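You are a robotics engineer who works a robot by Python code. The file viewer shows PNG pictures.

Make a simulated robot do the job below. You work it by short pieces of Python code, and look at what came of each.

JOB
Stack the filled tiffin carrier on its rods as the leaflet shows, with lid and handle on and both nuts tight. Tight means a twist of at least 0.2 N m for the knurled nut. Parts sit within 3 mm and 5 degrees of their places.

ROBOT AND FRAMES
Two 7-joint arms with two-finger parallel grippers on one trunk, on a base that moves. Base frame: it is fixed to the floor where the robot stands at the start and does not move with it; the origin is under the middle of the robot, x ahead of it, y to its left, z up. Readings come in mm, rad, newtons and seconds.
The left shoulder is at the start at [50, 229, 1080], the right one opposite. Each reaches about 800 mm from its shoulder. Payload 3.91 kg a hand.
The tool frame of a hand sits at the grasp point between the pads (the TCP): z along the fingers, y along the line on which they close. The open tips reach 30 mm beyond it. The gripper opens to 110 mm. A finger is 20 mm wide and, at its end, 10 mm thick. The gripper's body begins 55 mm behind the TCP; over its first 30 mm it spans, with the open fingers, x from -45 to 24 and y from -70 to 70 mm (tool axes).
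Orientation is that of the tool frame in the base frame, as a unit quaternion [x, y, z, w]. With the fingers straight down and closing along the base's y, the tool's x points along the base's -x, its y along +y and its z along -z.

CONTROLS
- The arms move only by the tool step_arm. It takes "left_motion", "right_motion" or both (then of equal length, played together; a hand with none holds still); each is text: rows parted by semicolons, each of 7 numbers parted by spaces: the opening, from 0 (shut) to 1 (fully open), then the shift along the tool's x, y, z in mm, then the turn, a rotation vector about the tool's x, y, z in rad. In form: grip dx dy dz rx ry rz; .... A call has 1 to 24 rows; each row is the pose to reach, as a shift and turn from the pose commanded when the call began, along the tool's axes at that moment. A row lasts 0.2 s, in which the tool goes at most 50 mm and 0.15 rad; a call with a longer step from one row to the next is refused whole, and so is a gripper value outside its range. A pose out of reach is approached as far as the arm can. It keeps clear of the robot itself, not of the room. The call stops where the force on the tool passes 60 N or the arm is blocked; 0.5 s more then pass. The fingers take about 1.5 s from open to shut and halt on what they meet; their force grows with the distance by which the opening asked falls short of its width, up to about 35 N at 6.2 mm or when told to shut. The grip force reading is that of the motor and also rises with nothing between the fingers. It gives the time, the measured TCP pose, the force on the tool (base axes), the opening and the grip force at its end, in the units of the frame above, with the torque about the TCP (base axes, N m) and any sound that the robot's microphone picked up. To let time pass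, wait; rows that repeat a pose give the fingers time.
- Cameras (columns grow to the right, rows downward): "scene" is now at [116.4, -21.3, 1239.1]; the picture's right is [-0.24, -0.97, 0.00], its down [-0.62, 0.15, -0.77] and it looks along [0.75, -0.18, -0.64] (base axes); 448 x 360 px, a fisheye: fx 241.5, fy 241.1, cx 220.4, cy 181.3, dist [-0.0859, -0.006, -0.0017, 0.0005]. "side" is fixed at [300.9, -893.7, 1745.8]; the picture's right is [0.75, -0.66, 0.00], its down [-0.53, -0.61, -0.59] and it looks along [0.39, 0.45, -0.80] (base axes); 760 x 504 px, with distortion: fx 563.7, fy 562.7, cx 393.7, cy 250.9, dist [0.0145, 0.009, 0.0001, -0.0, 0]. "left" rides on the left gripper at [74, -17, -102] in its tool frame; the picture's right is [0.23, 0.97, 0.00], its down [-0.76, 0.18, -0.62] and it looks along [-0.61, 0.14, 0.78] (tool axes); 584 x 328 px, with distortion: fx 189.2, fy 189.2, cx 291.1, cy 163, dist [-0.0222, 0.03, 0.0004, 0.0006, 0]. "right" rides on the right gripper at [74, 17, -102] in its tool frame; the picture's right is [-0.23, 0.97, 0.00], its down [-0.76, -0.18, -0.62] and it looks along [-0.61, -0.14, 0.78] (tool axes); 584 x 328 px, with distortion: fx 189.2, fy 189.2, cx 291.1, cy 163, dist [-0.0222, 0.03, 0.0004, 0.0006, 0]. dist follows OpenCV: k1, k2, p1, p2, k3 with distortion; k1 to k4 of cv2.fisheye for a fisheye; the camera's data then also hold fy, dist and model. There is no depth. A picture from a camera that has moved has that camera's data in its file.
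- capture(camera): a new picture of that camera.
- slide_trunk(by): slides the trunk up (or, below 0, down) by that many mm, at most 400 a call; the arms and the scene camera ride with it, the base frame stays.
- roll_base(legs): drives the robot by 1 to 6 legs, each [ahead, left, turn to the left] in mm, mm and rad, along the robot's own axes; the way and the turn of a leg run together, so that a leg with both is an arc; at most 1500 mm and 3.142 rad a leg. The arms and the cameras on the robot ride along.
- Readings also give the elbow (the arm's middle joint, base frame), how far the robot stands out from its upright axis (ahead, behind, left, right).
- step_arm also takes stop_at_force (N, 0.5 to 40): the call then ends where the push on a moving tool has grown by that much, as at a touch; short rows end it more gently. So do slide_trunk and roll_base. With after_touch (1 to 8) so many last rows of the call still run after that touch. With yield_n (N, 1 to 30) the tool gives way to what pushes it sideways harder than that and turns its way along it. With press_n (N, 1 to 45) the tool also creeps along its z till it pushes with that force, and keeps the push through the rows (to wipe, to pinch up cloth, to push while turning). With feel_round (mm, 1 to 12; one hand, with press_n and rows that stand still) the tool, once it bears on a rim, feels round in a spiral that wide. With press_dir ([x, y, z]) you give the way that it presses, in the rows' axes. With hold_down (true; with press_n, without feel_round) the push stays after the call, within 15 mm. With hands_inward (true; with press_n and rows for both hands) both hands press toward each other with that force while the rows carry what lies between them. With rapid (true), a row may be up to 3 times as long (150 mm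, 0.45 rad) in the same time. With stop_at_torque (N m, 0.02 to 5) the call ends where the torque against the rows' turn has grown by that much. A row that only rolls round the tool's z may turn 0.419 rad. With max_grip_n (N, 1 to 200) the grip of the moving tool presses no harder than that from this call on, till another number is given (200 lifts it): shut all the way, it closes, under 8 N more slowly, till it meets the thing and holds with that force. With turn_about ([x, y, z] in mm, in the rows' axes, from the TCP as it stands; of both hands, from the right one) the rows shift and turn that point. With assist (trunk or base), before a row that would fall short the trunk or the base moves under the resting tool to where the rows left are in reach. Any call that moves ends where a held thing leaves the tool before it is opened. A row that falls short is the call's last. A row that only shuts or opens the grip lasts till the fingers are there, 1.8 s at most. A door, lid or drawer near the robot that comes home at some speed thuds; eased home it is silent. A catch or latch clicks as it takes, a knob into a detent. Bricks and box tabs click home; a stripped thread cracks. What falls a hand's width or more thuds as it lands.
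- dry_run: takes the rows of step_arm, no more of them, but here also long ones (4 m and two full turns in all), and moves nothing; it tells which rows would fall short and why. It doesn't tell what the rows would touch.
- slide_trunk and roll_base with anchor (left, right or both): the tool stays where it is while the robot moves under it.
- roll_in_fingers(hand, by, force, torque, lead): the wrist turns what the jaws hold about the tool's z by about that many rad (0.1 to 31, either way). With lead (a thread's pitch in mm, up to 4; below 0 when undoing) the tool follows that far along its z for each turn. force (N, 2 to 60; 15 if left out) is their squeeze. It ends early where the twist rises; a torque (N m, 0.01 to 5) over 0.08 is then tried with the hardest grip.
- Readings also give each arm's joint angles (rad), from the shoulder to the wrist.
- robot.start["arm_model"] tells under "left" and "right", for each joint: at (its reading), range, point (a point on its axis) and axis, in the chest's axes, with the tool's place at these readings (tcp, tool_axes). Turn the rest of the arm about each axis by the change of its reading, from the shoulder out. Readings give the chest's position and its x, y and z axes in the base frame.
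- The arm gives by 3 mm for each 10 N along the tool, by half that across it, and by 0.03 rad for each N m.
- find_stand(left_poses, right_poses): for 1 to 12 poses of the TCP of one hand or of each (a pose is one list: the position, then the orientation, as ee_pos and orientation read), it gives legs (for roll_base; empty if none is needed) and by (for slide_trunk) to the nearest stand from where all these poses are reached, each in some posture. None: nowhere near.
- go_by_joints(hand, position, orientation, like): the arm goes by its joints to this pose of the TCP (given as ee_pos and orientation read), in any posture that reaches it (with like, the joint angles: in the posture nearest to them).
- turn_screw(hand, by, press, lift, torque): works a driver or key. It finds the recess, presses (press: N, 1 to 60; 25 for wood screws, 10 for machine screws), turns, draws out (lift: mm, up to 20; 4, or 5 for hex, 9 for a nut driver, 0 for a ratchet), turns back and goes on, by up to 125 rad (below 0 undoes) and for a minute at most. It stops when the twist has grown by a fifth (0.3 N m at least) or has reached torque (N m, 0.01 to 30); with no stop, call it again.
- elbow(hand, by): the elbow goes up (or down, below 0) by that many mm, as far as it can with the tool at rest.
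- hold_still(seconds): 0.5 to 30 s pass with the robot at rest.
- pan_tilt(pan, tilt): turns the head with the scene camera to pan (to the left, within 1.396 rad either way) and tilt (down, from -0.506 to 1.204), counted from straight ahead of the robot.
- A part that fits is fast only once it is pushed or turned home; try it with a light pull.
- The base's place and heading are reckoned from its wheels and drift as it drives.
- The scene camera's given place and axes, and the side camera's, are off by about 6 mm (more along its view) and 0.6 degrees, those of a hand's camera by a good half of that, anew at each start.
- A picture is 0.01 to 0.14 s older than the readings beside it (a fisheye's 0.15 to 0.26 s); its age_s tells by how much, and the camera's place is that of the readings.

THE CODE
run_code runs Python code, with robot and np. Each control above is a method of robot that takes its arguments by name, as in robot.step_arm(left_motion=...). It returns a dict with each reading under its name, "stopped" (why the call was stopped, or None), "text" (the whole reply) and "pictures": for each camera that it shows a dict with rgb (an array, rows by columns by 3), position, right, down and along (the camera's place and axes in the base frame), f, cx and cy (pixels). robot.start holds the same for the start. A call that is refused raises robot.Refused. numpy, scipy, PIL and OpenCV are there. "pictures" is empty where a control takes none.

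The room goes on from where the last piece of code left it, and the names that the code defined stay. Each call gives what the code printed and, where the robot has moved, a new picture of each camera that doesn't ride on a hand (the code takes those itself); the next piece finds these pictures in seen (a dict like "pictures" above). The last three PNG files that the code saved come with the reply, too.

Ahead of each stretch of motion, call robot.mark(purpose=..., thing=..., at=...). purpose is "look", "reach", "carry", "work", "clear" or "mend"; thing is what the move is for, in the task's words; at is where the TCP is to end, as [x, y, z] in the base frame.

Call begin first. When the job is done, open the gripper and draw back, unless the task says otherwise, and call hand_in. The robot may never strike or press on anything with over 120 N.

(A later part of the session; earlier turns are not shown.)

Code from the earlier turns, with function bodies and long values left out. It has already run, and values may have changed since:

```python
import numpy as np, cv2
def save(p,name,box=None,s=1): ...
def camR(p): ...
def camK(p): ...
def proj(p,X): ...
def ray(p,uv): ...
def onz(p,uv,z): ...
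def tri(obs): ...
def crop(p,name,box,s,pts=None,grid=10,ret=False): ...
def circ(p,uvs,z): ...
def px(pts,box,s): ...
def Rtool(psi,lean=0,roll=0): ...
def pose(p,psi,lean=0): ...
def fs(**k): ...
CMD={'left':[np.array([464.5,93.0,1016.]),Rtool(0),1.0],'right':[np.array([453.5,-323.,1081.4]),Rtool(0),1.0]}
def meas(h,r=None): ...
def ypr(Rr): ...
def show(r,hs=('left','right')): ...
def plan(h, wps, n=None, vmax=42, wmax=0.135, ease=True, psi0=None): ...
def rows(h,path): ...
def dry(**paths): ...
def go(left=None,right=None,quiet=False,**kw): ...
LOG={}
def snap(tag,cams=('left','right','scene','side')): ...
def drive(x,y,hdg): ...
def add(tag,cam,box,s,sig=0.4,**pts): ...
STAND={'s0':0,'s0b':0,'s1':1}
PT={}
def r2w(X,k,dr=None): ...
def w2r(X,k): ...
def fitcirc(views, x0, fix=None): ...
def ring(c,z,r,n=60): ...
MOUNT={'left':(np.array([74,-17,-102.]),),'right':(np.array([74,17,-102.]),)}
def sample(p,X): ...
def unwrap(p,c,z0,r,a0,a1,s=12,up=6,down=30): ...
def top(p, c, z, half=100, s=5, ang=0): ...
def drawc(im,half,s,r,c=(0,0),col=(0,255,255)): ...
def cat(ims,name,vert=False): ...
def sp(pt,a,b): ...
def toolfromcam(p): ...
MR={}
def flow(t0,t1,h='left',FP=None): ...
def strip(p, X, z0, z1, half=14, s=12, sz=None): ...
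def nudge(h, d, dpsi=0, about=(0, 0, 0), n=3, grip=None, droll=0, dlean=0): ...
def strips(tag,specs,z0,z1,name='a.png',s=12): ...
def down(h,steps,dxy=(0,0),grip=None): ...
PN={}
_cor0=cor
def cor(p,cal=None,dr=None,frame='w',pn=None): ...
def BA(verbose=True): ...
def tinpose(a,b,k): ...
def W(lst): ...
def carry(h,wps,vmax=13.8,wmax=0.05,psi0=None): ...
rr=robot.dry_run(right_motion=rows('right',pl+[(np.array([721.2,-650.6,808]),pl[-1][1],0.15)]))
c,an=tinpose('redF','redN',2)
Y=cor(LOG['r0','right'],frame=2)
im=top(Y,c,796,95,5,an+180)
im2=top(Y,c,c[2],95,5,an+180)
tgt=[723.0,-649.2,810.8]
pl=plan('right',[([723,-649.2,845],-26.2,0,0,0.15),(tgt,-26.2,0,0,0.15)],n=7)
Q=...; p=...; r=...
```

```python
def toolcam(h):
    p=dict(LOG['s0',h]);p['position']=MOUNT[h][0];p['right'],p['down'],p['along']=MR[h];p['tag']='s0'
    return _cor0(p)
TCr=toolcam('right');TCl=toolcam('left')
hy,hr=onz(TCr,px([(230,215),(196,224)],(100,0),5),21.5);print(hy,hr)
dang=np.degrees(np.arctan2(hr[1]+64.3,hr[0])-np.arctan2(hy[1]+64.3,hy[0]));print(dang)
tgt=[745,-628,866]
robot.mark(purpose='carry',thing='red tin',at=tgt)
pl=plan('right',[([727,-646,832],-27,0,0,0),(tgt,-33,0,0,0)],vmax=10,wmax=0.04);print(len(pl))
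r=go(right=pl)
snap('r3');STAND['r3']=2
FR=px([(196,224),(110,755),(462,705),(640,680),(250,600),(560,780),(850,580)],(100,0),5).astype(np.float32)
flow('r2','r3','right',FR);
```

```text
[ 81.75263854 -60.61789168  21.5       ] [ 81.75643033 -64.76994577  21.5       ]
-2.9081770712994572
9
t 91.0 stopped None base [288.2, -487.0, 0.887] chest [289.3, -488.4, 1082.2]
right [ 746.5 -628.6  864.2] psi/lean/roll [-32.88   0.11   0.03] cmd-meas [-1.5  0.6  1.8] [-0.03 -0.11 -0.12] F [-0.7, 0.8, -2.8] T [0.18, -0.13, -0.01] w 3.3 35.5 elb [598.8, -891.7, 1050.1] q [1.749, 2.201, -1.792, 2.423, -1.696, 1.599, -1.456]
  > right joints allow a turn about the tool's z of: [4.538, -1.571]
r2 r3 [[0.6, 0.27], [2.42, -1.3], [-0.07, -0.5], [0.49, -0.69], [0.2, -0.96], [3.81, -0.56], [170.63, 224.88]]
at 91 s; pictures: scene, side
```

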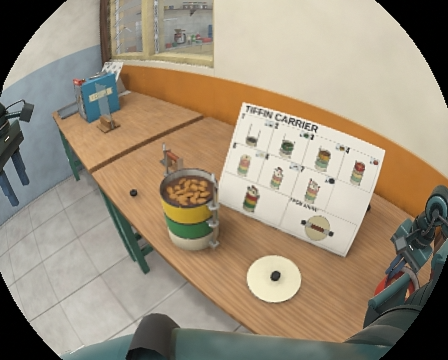

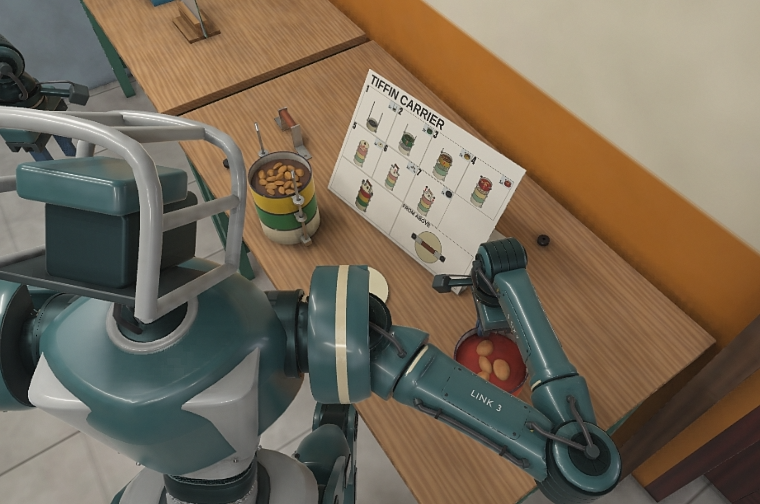

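```python
tgt=[723.0,-128.4,1009.5]
segs=carry('right',[([772,-535,958],-58,0,0,0),([757,-425,1030],-78,0,0,0),([735,-325,1063],-91,0,0,0),([723.5,-165,1071],-97.4,0,0,0),([723,-128.9,1058],-97.7,0,0,0),(tgt,-97.7,0,0,0)],vmax=14.2)
print([len(s) for s in segs])
robot.mark(purpose='carry',thing='red tin',at=tgt)
for i,sg in enumerate(segs):
    r=go(right=sg)
    if r['stopped']: break
    if i<len(segs)-1:
        t='r4%d'%i;snap(t,('right',));STAND[t]=2
snap('r5');STAND['r5']=2
rL,rR=w2r(PT['rodLtop'],2),w2r(PT['rodRtop'],2)
strips('r5',((rL,('r3:side','side','scene','right')),(rR,('side','scene'))),930,1005,s=11)
```

```text
[24, 24]
t 96.3 stopped None base [288.2, -487.0, 0.887] chest [289.4, -488.2, 1081.7]
right [ 747.7 -384.3 1046.4] psi/lean/roll [-84.     0.14  -0.33] cmd-meas [ 0.  -0.3  0.9] [-0.18  0.32 -0.22] F [0.5, -0.8, -3.4] T [0.03, -0.22, 0.01] w 3.3 34.5 elb [794.9, -664.9, 1137.4] q [1.93, 1.14, -1.471, 2.009, -1.244, 1.885, 0.134]
  > right joints allow a turn about the tool's z of: [2.793, -3.142]
t 101.5 stopped None base [288.2, -487.0, 0.887] chest [290.5, -488.1, 1079.3]
right [ 723.1 -128.6 1009.1] psi/lean/roll [-97.54   0.1   -0.24] cmd-meas [-0.1  0.2  0.4] [-0.06  0.25 -0.16] F [0.3, -0.3, -3.4] T [-0.01, -0.24, 0.04] w 3.3 35.6 elb [745.3, -423.6, 1150.5] q [1.813, 0.337, -1.592, 1.162, -1.386, 1.714, 0.283]
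  > right joints allow a turn about the tool's z of: [2.793, -3.142]
side [ 0.92 -0.4 ]
side [ 0.92 -0.4 ]
scene [ 0.79 -0.61]
right [0.19 0.98]
side [ 0.89 -0.45]
scene [ 0.62 -0.78]
at 102 s; pictures: scene, side, a.png
```

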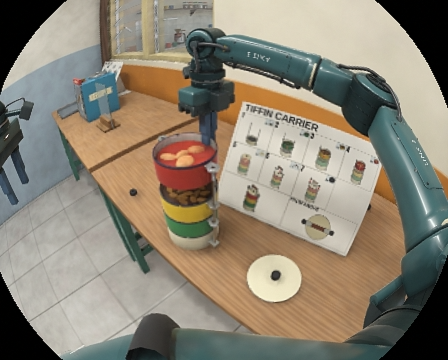

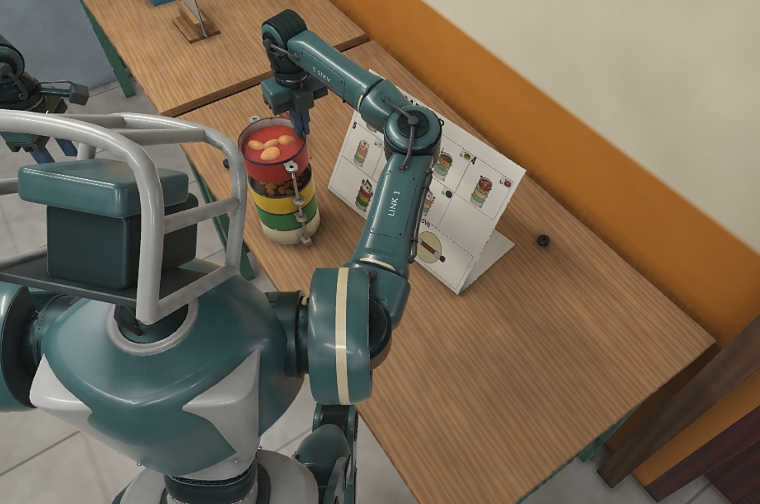

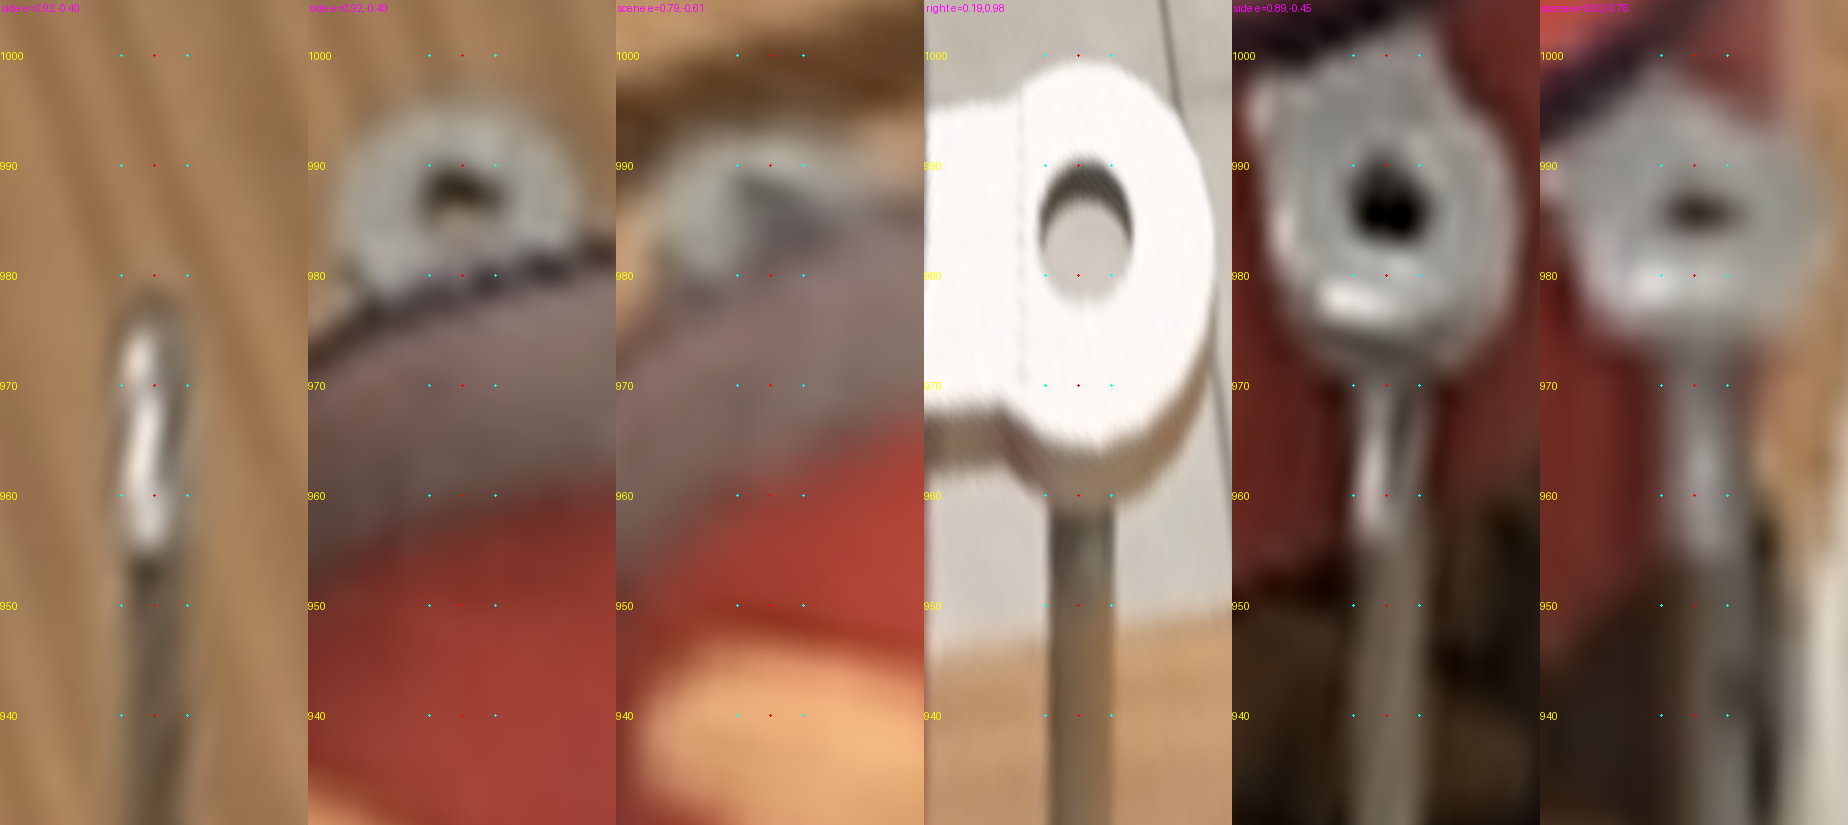

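```python
pl=[(p+np.array([0.1,-0.3,0]),Q,g) for p,Q,g in down('right',[2,2.5,2,2,2,2,3,4,5,5,4,3,2]+[1.6]*6)]
robot.mark(purpose='carry',thing='red tin',at=[723.1,-128.7,966.5])
r=go(right=pl,stop_at_force=4)
snap('r6');STAND['r6']=2
print(toolfromcam(LOG['r6','right'])[0])
crop(LOG['r6','right'],'l.png',(70,0,320,150),5)
crop(LOG['r6','side'],'a.png',(230,110,340,260),7)
crop(LOG['r6','scene'],'b.png',(130,130,310,310),6)
```

```text
t 105.7 stopped stopped in row 18 (right hand): the force on the tool changed by as much as was asked; the commanded pose now lies on the row's line, as far along as the tool got base [288.2, -487.0, 0.887] chest [290.4, -488.1, 1079.3]
right [ 722.7 -128.3  966.2] psi/lean/roll [-97.7   -0.09   0.08] cmd-meas [0. 0. 0.] [0. 0. 0.] F [0.6, 0.1, -2.3] T [-0.07, -0.05, -0.05] w 3.3 34.7 elb [755.1, -428.7, 1131.1] q [1.747, 0.358, -1.614, 1.211, -1.421, 1.644, 0.3]
  > right joints allow a turn about the tool's z of: [2.618, -3.316]
  > stopped in row 18 (right hand): the force on the tool changed by as much as was asked; the commanded pose now lies on the row's line, as far along as the tool got
[ 723.51430848 -129.86350626  965.83241996]
at 106 s; pictures: scene, side, l.png, a.png, b.png
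```

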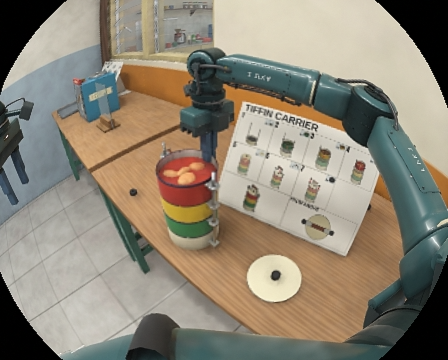

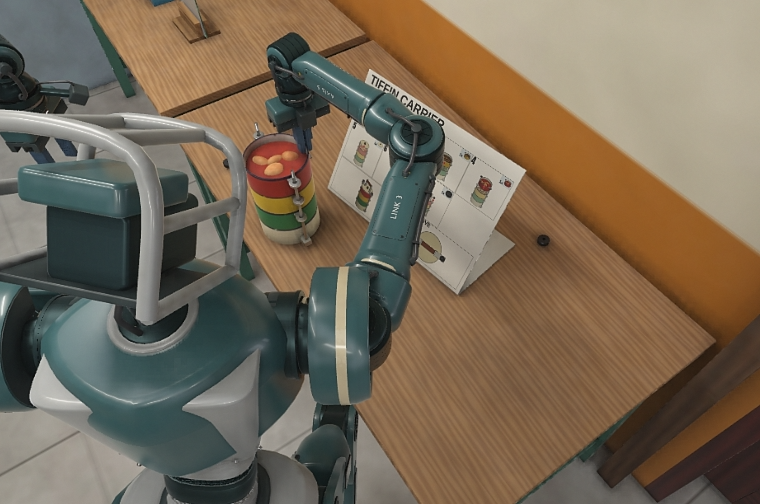

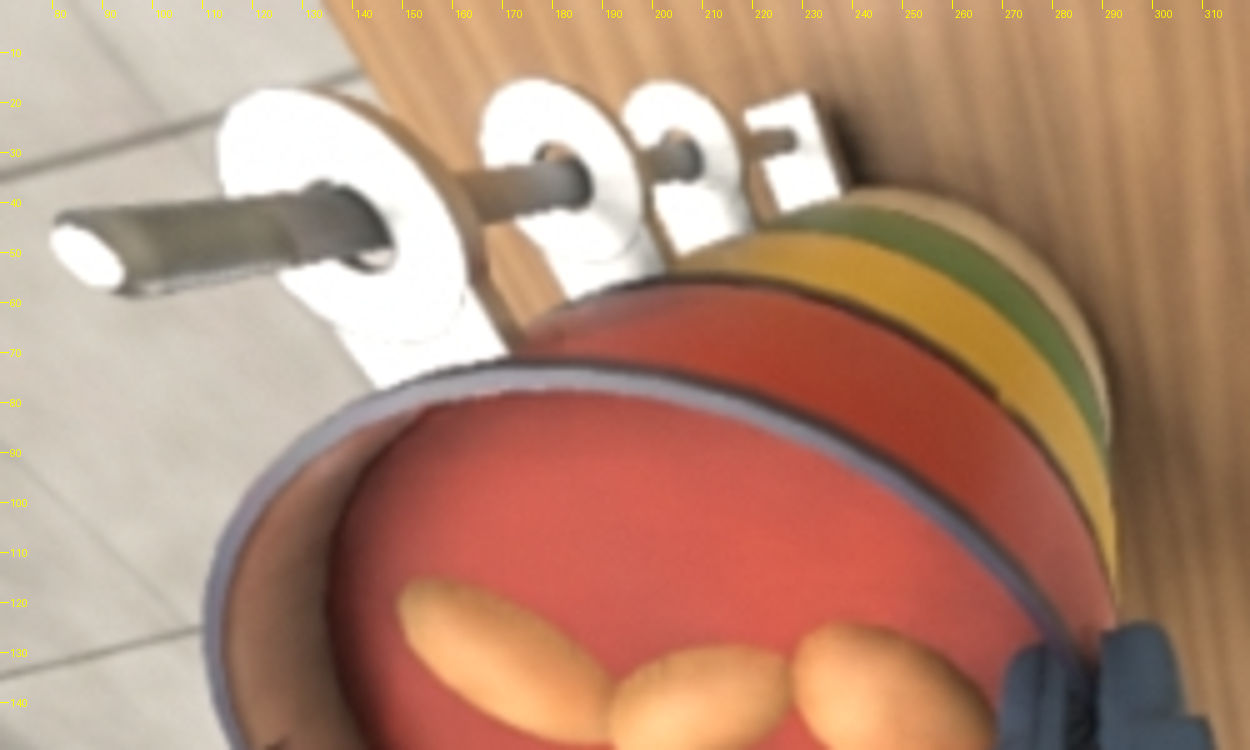

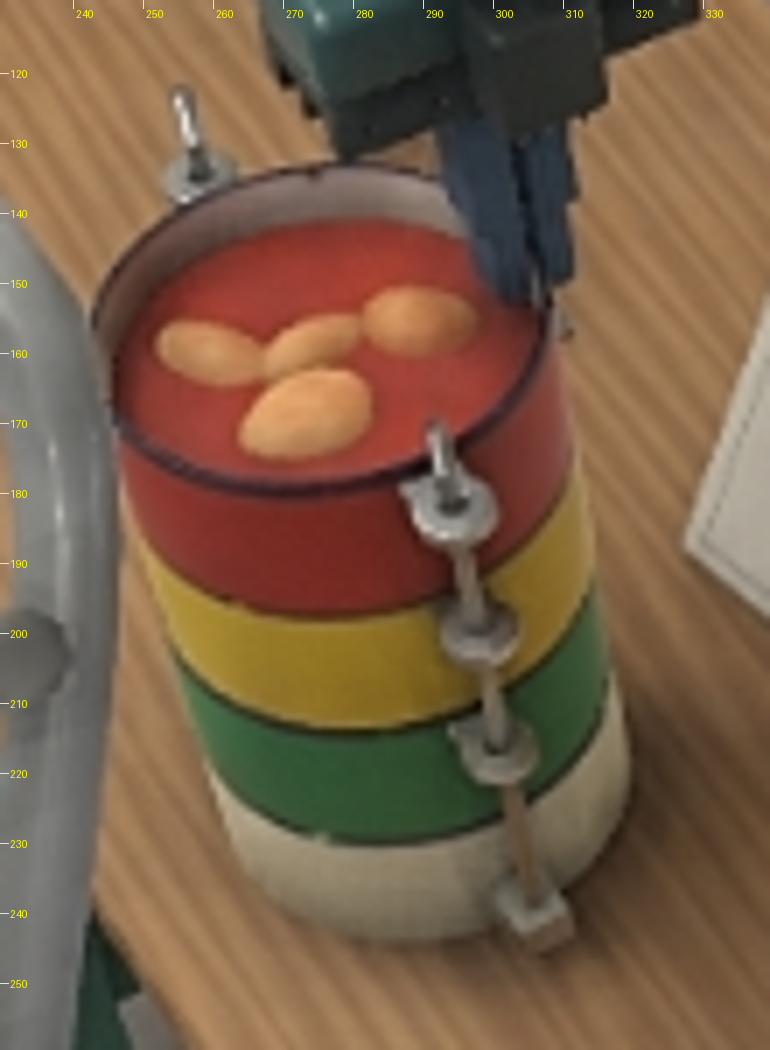

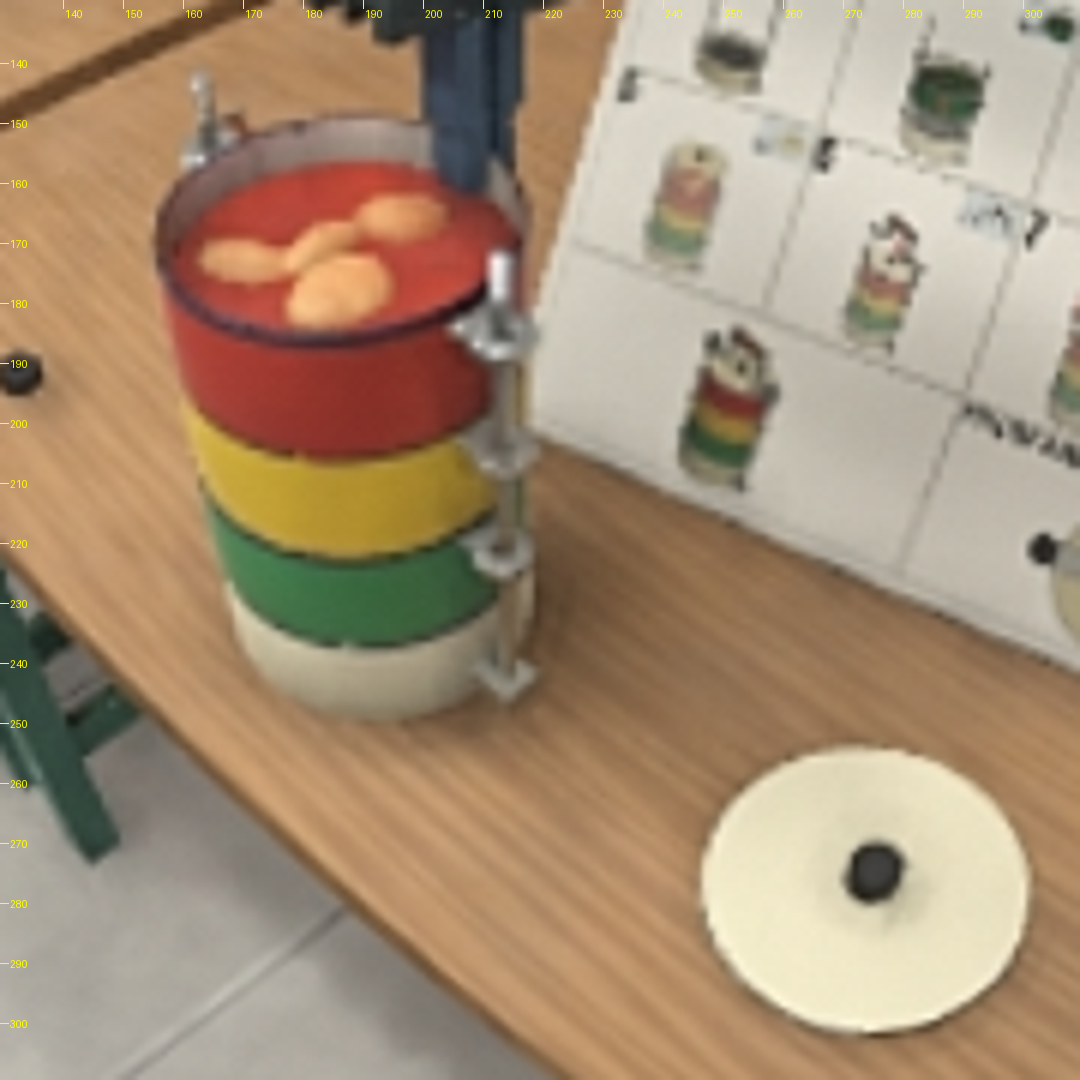

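```python
add('r6','right',(70,0),5,0.5,rodLtop=(88,258))
p,Q,_=CMD['right'];CMD['right'][2]=0.15
tgt=[655.1,-367.6,850]
pl=[(p,Q,0.15)]+plan('right',[([724,-131,1005],-97.7,0,0,0.15),([718,-230,1015],-97.7,0,0,0.2),([680,-340,950],-97.7,0,0,0.33),(tgt,-97.7,0,0,0.36)],vmax=38)
robot.mark(purpose='reach',thing='lid',at=tgt)
r=go(right=pl)
snap('l0');STAND['l0']=2
crop(LOG['l0','right'],'r.png',(170,0,420,200),5)
crop(LOG['l0','side'],'a.png',(230,110,340,260),7)
```

```text
t 109.3 stopped None base [288.2, -487.0, 0.887] chest [290.3, -488.2, 1079.4]
right [ 654.6 -369.2  848.8] psi/lean/roll [-97.7    0.26  -0.23] cmd-meas [0.5 1.6 1.2] [-0.23  0.26  0.  ] F [0.5, -0.7, -0.5] T [-0.01, 0.03, 0.02] w 39.1 0.0 elb [806.2, -627.5, 1077.9] q [1.564, 1.044, -1.723, 2.33, -1.688, 1.457, 0.74]
  > right joints allow a turn about the tool's z of: [2.269, -3.665]
at 109 s; pictures: scene, side, r.png, a.png
```

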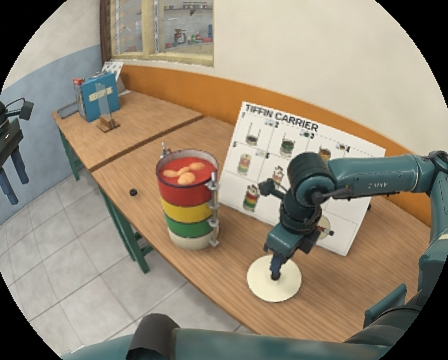

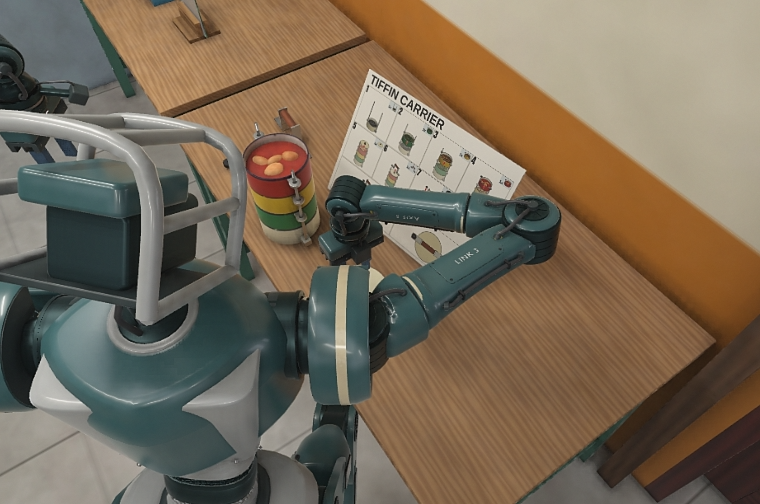

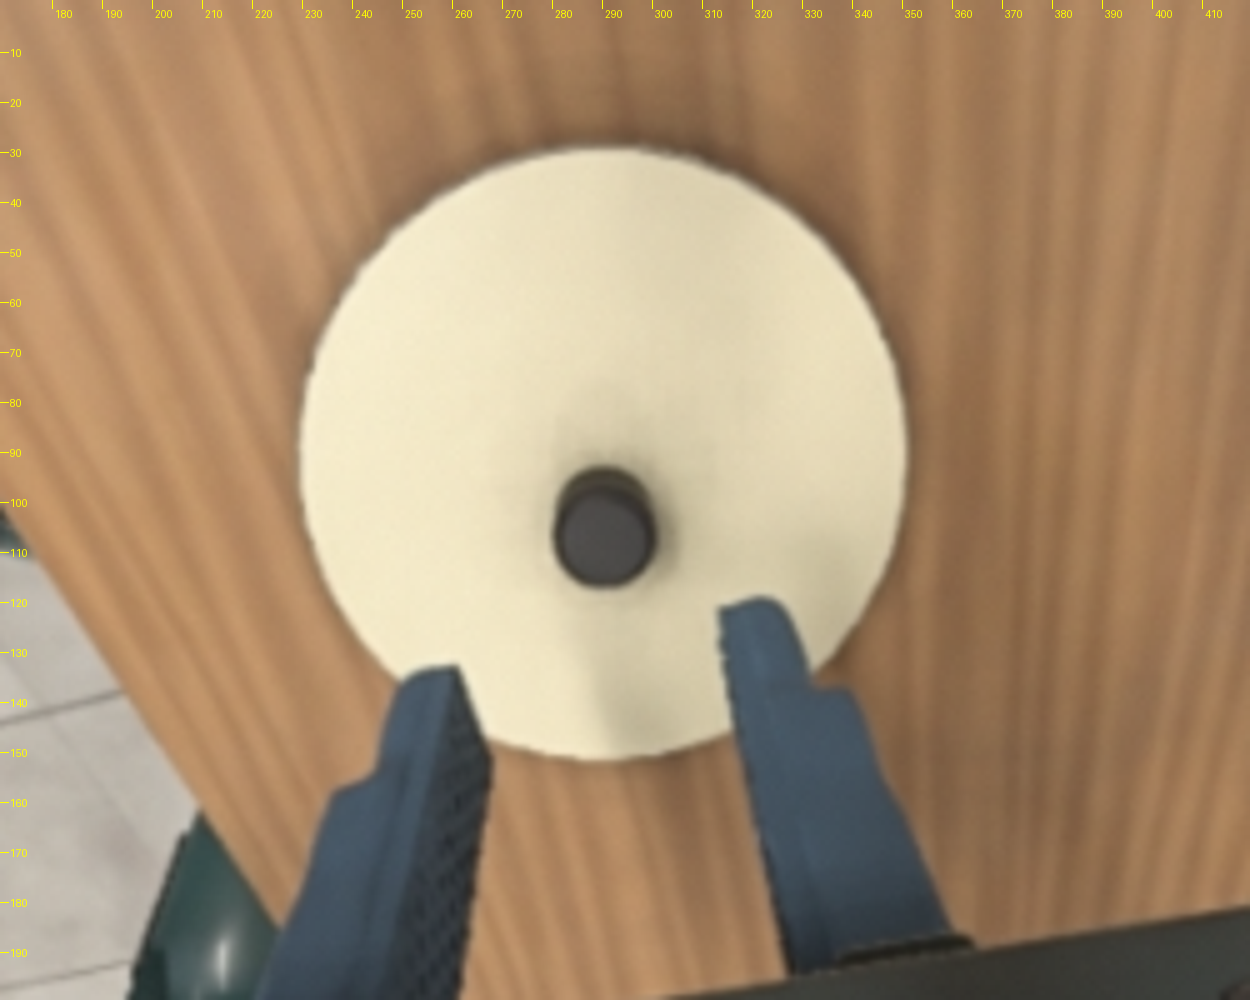

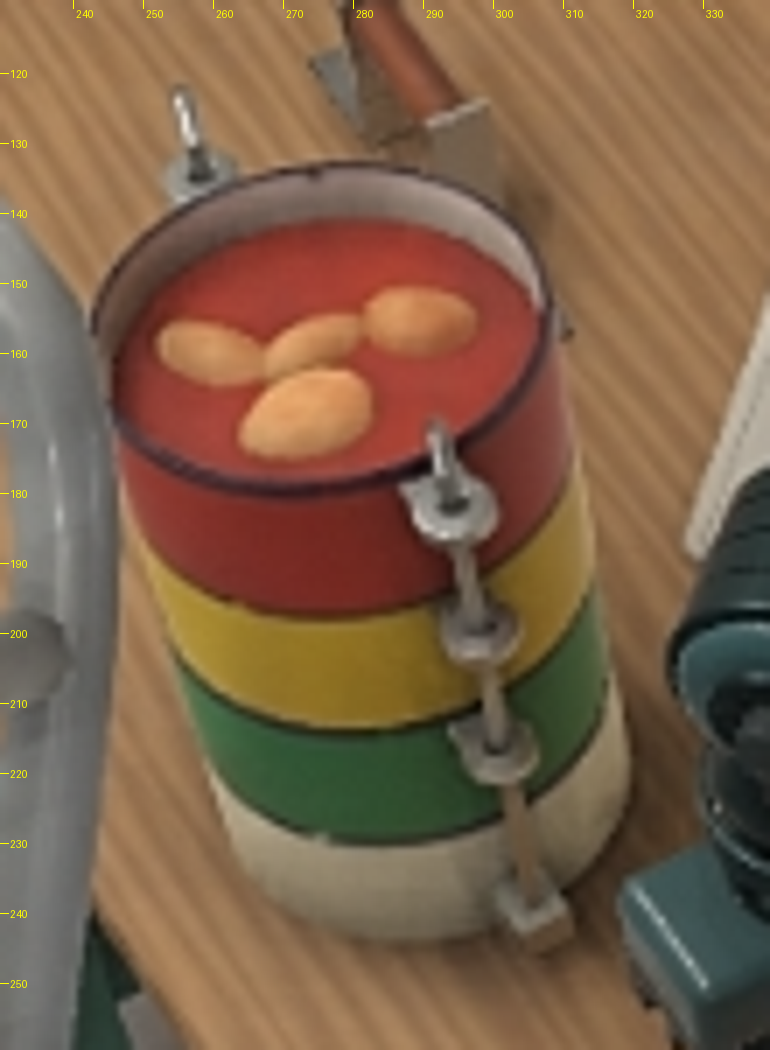

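```python
def edgepts(p,c,z,r,angs,w=4,ch=None,sign=-1):
    # sub-pixel radial edge points of a horizontal circle; sign -1: darker outside
    out=[];rr=np.linspace(r-w,r+w,81)
    for a in np.radians(angs):
        X=np.c_[c[0]+rr*np.cos(a),c[1]+rr*np.sin(a),np.full(len(rr),z)]
        im=sample(p,X[None]).astype(float)[0];g=im.mean(1) if ch is None else im[:,ch]
        d=sign*np.gradient(cv2.GaussianBlur(g[None],(0,0),5)[0]);i=np.argmax(d)
        out.append(proj(p,X[i])[0])
    return np.array(out)
add('l0','right',(170,0),5,0.4,knob=(605,540))
s=BA(False);kn=w2r(PT['knob'],2);print(kn,w2r(PT['rodLtop'],2),w2r(PT['rodRtop'],2))
Y=cor(LOG['l0','right'],frame=2);Cs=cor(LOG['s2','scene'],frame=2);Ss=cor(LOG['s0','side'],frame=2)
v=[(Y,edgepts(Y,kn,747,66,list(range(-30,200,10))+[250,260,270],ch=2)),(Cs,edgepts(Cs,kn,747,66,range(0,360,15),ch=2)),(Ss,edgepts(Ss,kn,747,66,range(0,360,15),ch=2))]
print(fitcirc(v,[*kn[:2],747,66]))
print(fitcirc([(Y,px([(553,537),(657,537),(605,589),(568,574),(642,574),(605,489)],(170,0),5))],[*kn,10],fix={2:kn[2]}))
print(toolfromcam(LOG['l0','right'])[0],PN['l0','right'])
```

```text
[ 656.49125832 -368.19490262  762.72901412] [669.70979522 -40.55056053 976.17633273] [ 648.83258048 -199.18335716  976.07419757]
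(array([ 656.06, -368.47,  746.12,   65.66]), array([ 1. ,  0.6,  0.6,  0.6,  0.6,  0.7,  0.9,  0.8,  0.6,  0.6,  0.5,  0.3,  0.3,  0. ,  0.1,  0.1,  0.3, -0. ,  0. ,  0.3,  0.1,  0.3,  0.2,  0.8,  0.6,
        0.3,  0.3, -0.1, -0.8, -0.8,  0. , -0.5,  0.1, -0.5, -0.4, -0.7, -0.1, -1. ,  0.4,  0.8, -0.2, -0.5, -0.5, -0.1, -0.2, -0.1,  0.4,  0.2, -1. ,  0.5,
       -0.6, -0.4, -0.6,  0. , -1. , -0.4, -0.6,  0.1, -0. ,  0.1, -0.2,  0.1,  0.5, -0. ,  0.2, -0. ,  0.1, -0.5, -0.1, -0.6, -0.4, -1. , -0.7, -0.6]))
(array([ 656.65, -368.37,  762.73,   10.77]), array([ 0.,  0., -0., -0., -0., -0.]))
[ 655.21890206 -369.70532686  850.11498589] [-0.81433333  0.17583761  0.03509071  0.00004799  0.00021765 -0.00008554]
at 109 s; pictures: none, as the robot has not moved
```

```python
tgt=[657.0,-366.5,781.0]
robot.mark(purpose='reach',thing='lid',at=tgt)
pl=plan('right',[([657,-366.5,812],-97.7,0,0,0.34),(tgt,-97.7,0,0,0.32)],n=6)
r=go(right=pl)
if r['right_contact_force'][2]<6:
    p,Q,_=CMD['right'];r=go(right=[(p,Q,0.0)]*2)
snap('l1',('right',));STAND['l1']=2
crop(LOG['l1','right'],'r.png',(170,0,420,220),5)
```

```text
t 110.9 stopped None base [288.2, -487.0, 0.887] chest [288.7, -489.2, 1076.3]
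right [ 657.7 -366.3  781. ] psi/lean/roll [-97.7    0.1   -0.24] cmd-meas [-0.7 -0.2  0. ] [-0.06  0.25  0.  ] F [0.2, 0.3, 0.7] T [-0.01, -0.01, -0.01] w 36.2 0.1 elb [806.9, -614.5, 1047.5] q [1.447, 1.002, -1.841, 2.253, -1.871, 1.328, 0.744]
  > right joints allow a turn about the tool's z of: [2.269, -3.84]
t 111.9 stopped None base [288.2, -487.0, 0.887] chest [288.7, -489.2, 1076.3]
right [ 657.7 -366.5  780.8] psi/lean/roll [-97.7    0.1   -0.24] cmd-meas [-0.7  0.   0.2] [-0.06  0.25  0.  ] F [-0.2, -0.3, -0.3] T [-0.03, 0.01, 0.02] w 20.8 34.6 elb [806.9, -614.5, 1047.5] q [1.447, 1.002, -1.841, 2.253, -1.871, 1.326, 0.744]
  > right joints allow a turn about the tool's z of: [2.269, -3.84]
at 112 s; pictures: scene, side, r.png
```

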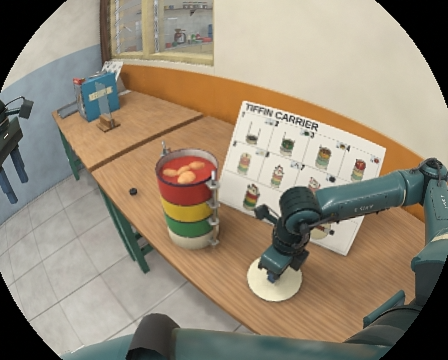

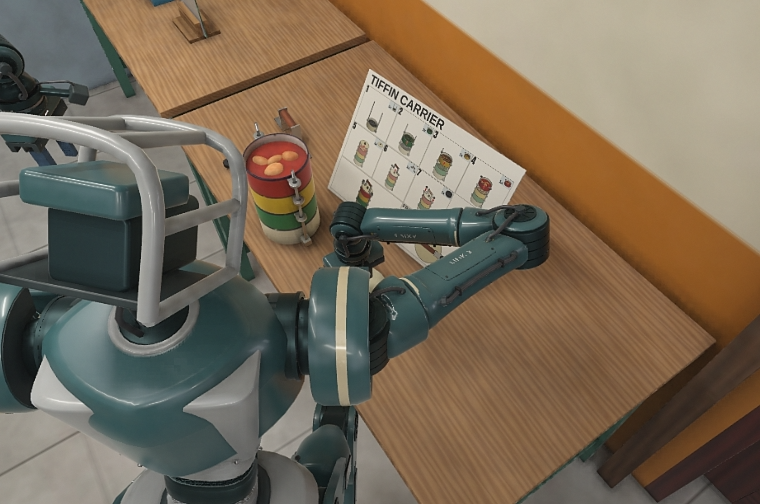

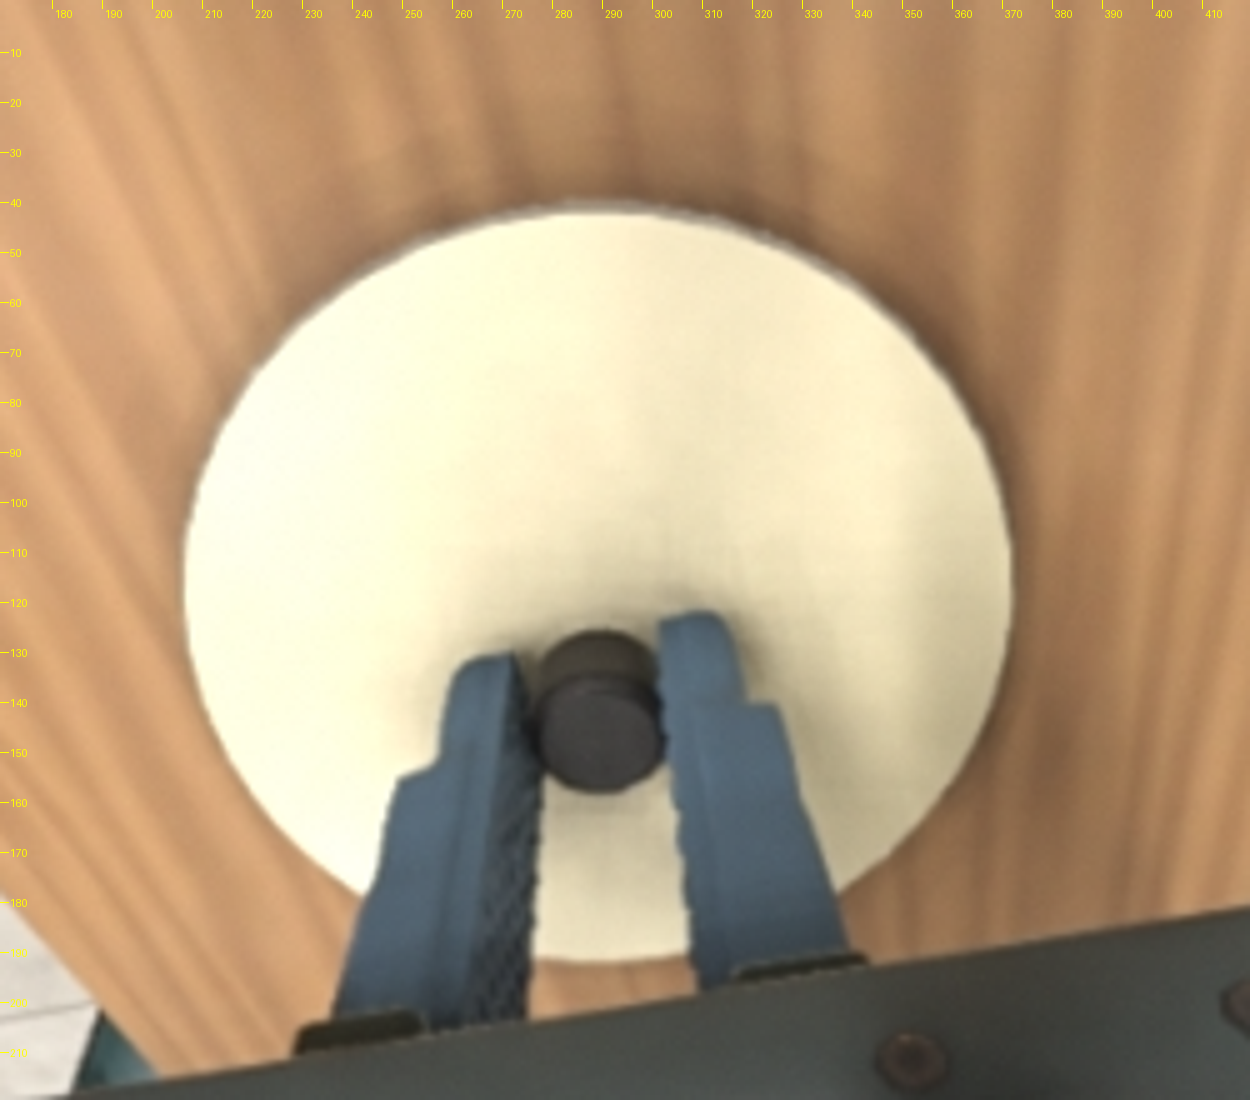

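```python
Yt=dict(TCr);Yt['rgb']=LOG['l1','right']['rgb']
e=edgepts(Yt,(0,0),34,66,list(range(-130,131,10))+[185,190,195],ch=2)
q,ee=fitcirc([(Yt,e)],[0,0,34,66],fix={3:66.1});print(q,ee)
lidT=q[:3]
cen=(w2r(PT['rodLtop'],2)+w2r(PT['rodRtop'],2))/2;print(cen)
tgt=cen-Rtool(-97.7).apply([lidT[0],lidT[1],0]);tgt[2]=1001;tgt[:2]+=[0.2,0.4];print(tgt)
pl=plan('right',[([657,-362,900],-97.7,0,0,0),([657,-335,1000],-97.7,0,0,0),([658,-260,1040],-97.7,0,0,0),([tgt[0],-145,1036],-97.7,0,0,0),(tgt,-97.7,0,0,0)],vmax=23);print(len(pl))
if len(pl)<=24:
    robot.mark(purpose='carry',thing='lid',at=tgt.tolist())
    r=go(right=pl)
    snap('l2');STAND['l2']=2
    crop(LOG['l2','right'],'r.png',(170,0,420,220),5)
    crop(LOG['l2','side'],'a.png',(230,100,330,200),9)
    crop(LOG['l2','scene'],'b.png',(140,120,240,220),9)
```

```text
[-0.5   1.4  33.84 66.1 ] [-2.4  0.4  0.4  0.4  0.2  0.2  0.   0.  -0.  -0.   0.1 -0.1 -0.2 -0.1 -0.1  0.1  0.2 -0.1  0.2  0.1  0.  -0.1 -0.1 -0.1 -0.1 -0.1 -0.   0.2  0.4  0.5]
[ 659.27118785 -119.86695885  976.12526515]
[ 658.15080446 -118.78388659 1001.        ]
23
t 117.0 stopped None base [288.2, -487.0, 0.887] chest [289.4, -487.8, 1080.1]
right [ 660.2 -119.1 1000.5] psi/lean/roll [-97.7    0.1   -0.24] cmd-meas [-2.   0.3  0.5] [-0.06  0.25  0.  ] F [0.7, -0.2, -1.4] T [-0.02, -0.01, 0.02] w 20.8 35.0 elb [733.7, -407.0, 1150.7] q [1.81, 0.269, -1.583, 1.269, -1.368, 1.686, 0.456]
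  > right joints allow a turn about the tool's z of: [2.618, -3.316]
at 117 s; pictures: scene, side, r.png, a.png, b.png
```

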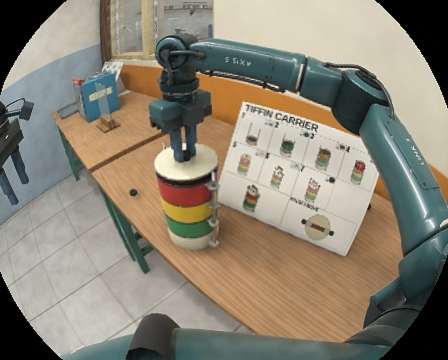

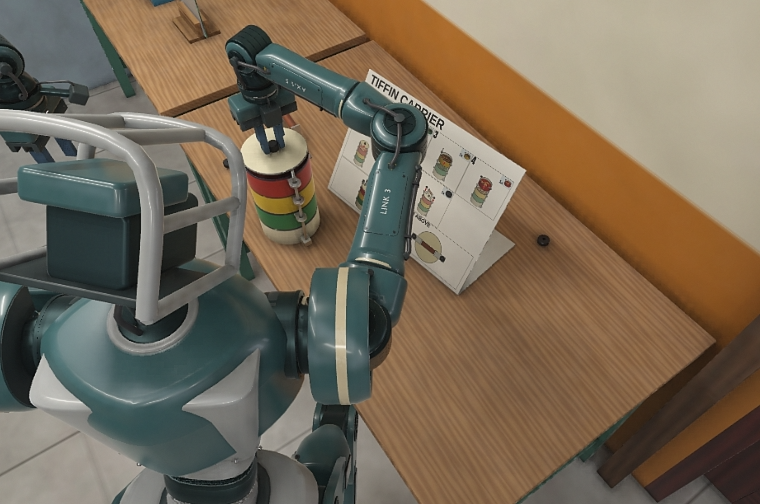

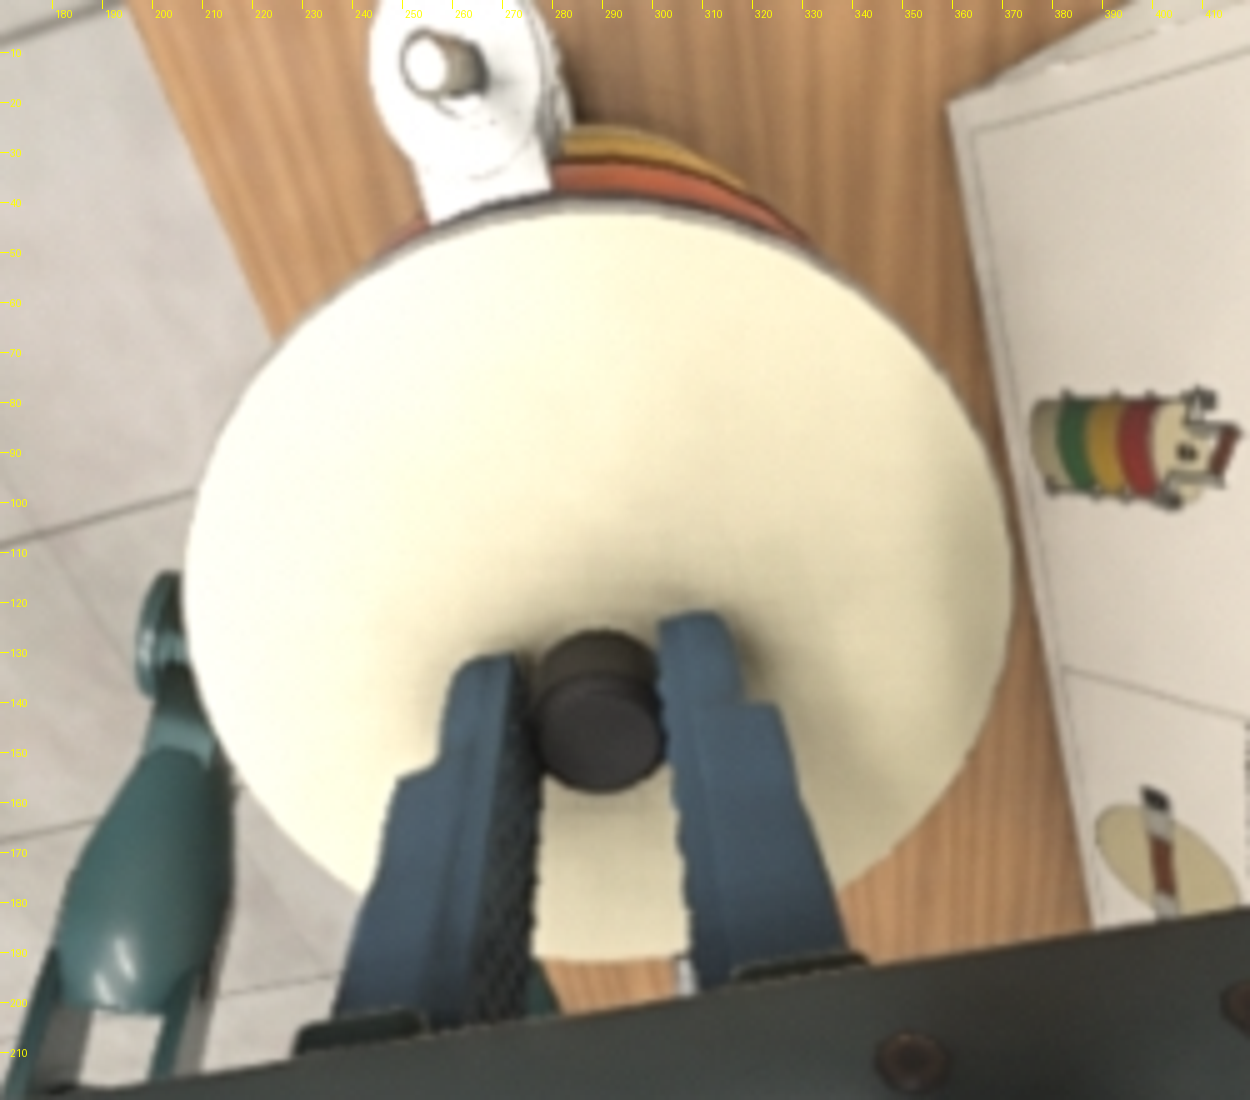

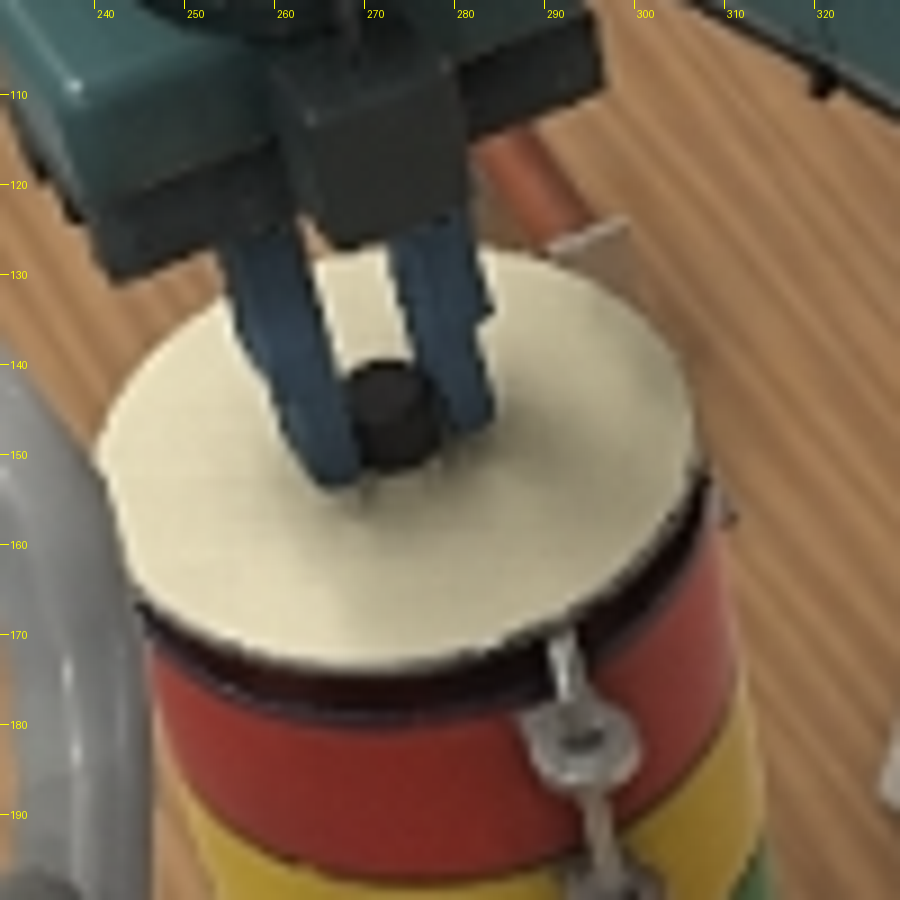

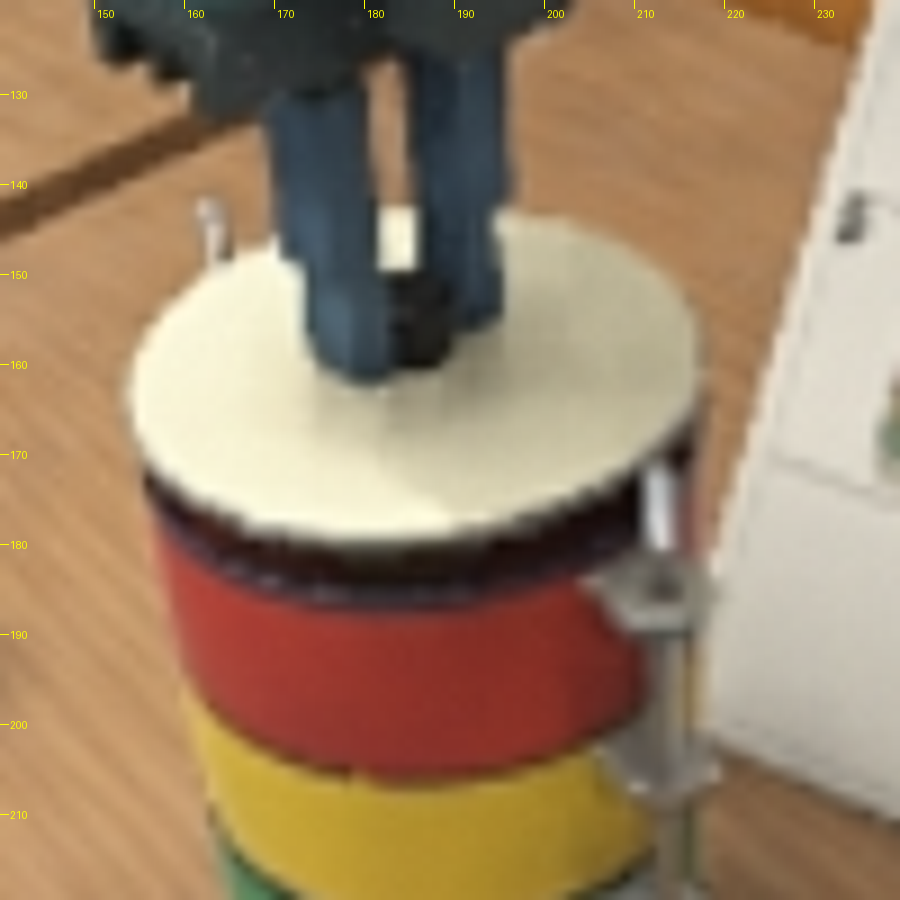

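```python
tip=onz(TCr,px([(428,64)],(170,0),5),24.3)[0];print('left tip in tool',tip,'rel lid',tip[:2]-lidT[:2])
print('right rod left edge in tool',onz(TCr,px([(677,962),(679,985)],(170,0),5),24.3+15),onz(TCr,px([(677,962),(679,985)],(170,0),5),24.3+25))
ims=[]
for t,z in(('l2',966.5),('l0',952)):
    row=[]
    for cn in('side','scene'):
        im=top(cor(LOG[t,cn],frame=2),cen,z,85,4.5,82.5);drawc(im,85,4.5,65.7,col=(0,0,255) if t=='l2' else (0,255,255));row.append(im)
    ims+=row
cat(ims[:2],'a.png');cat(ims[2:],'b.png')
```

```text
left tip in tool [81.23516773  2.06860767 24.3       ] rel lid [81.73516773  0.66860767]
right rod left edge in tool [[-74.93281954   1.1235739   39.3       ]
 [-82.31677956   0.22963832  39.3       ]] [[-85.61864951  -0.15507762  49.3       ]
 [-93.52389484  -1.11212235  49.3       ]]
at 117 s; pictures: a.png, b.png
```

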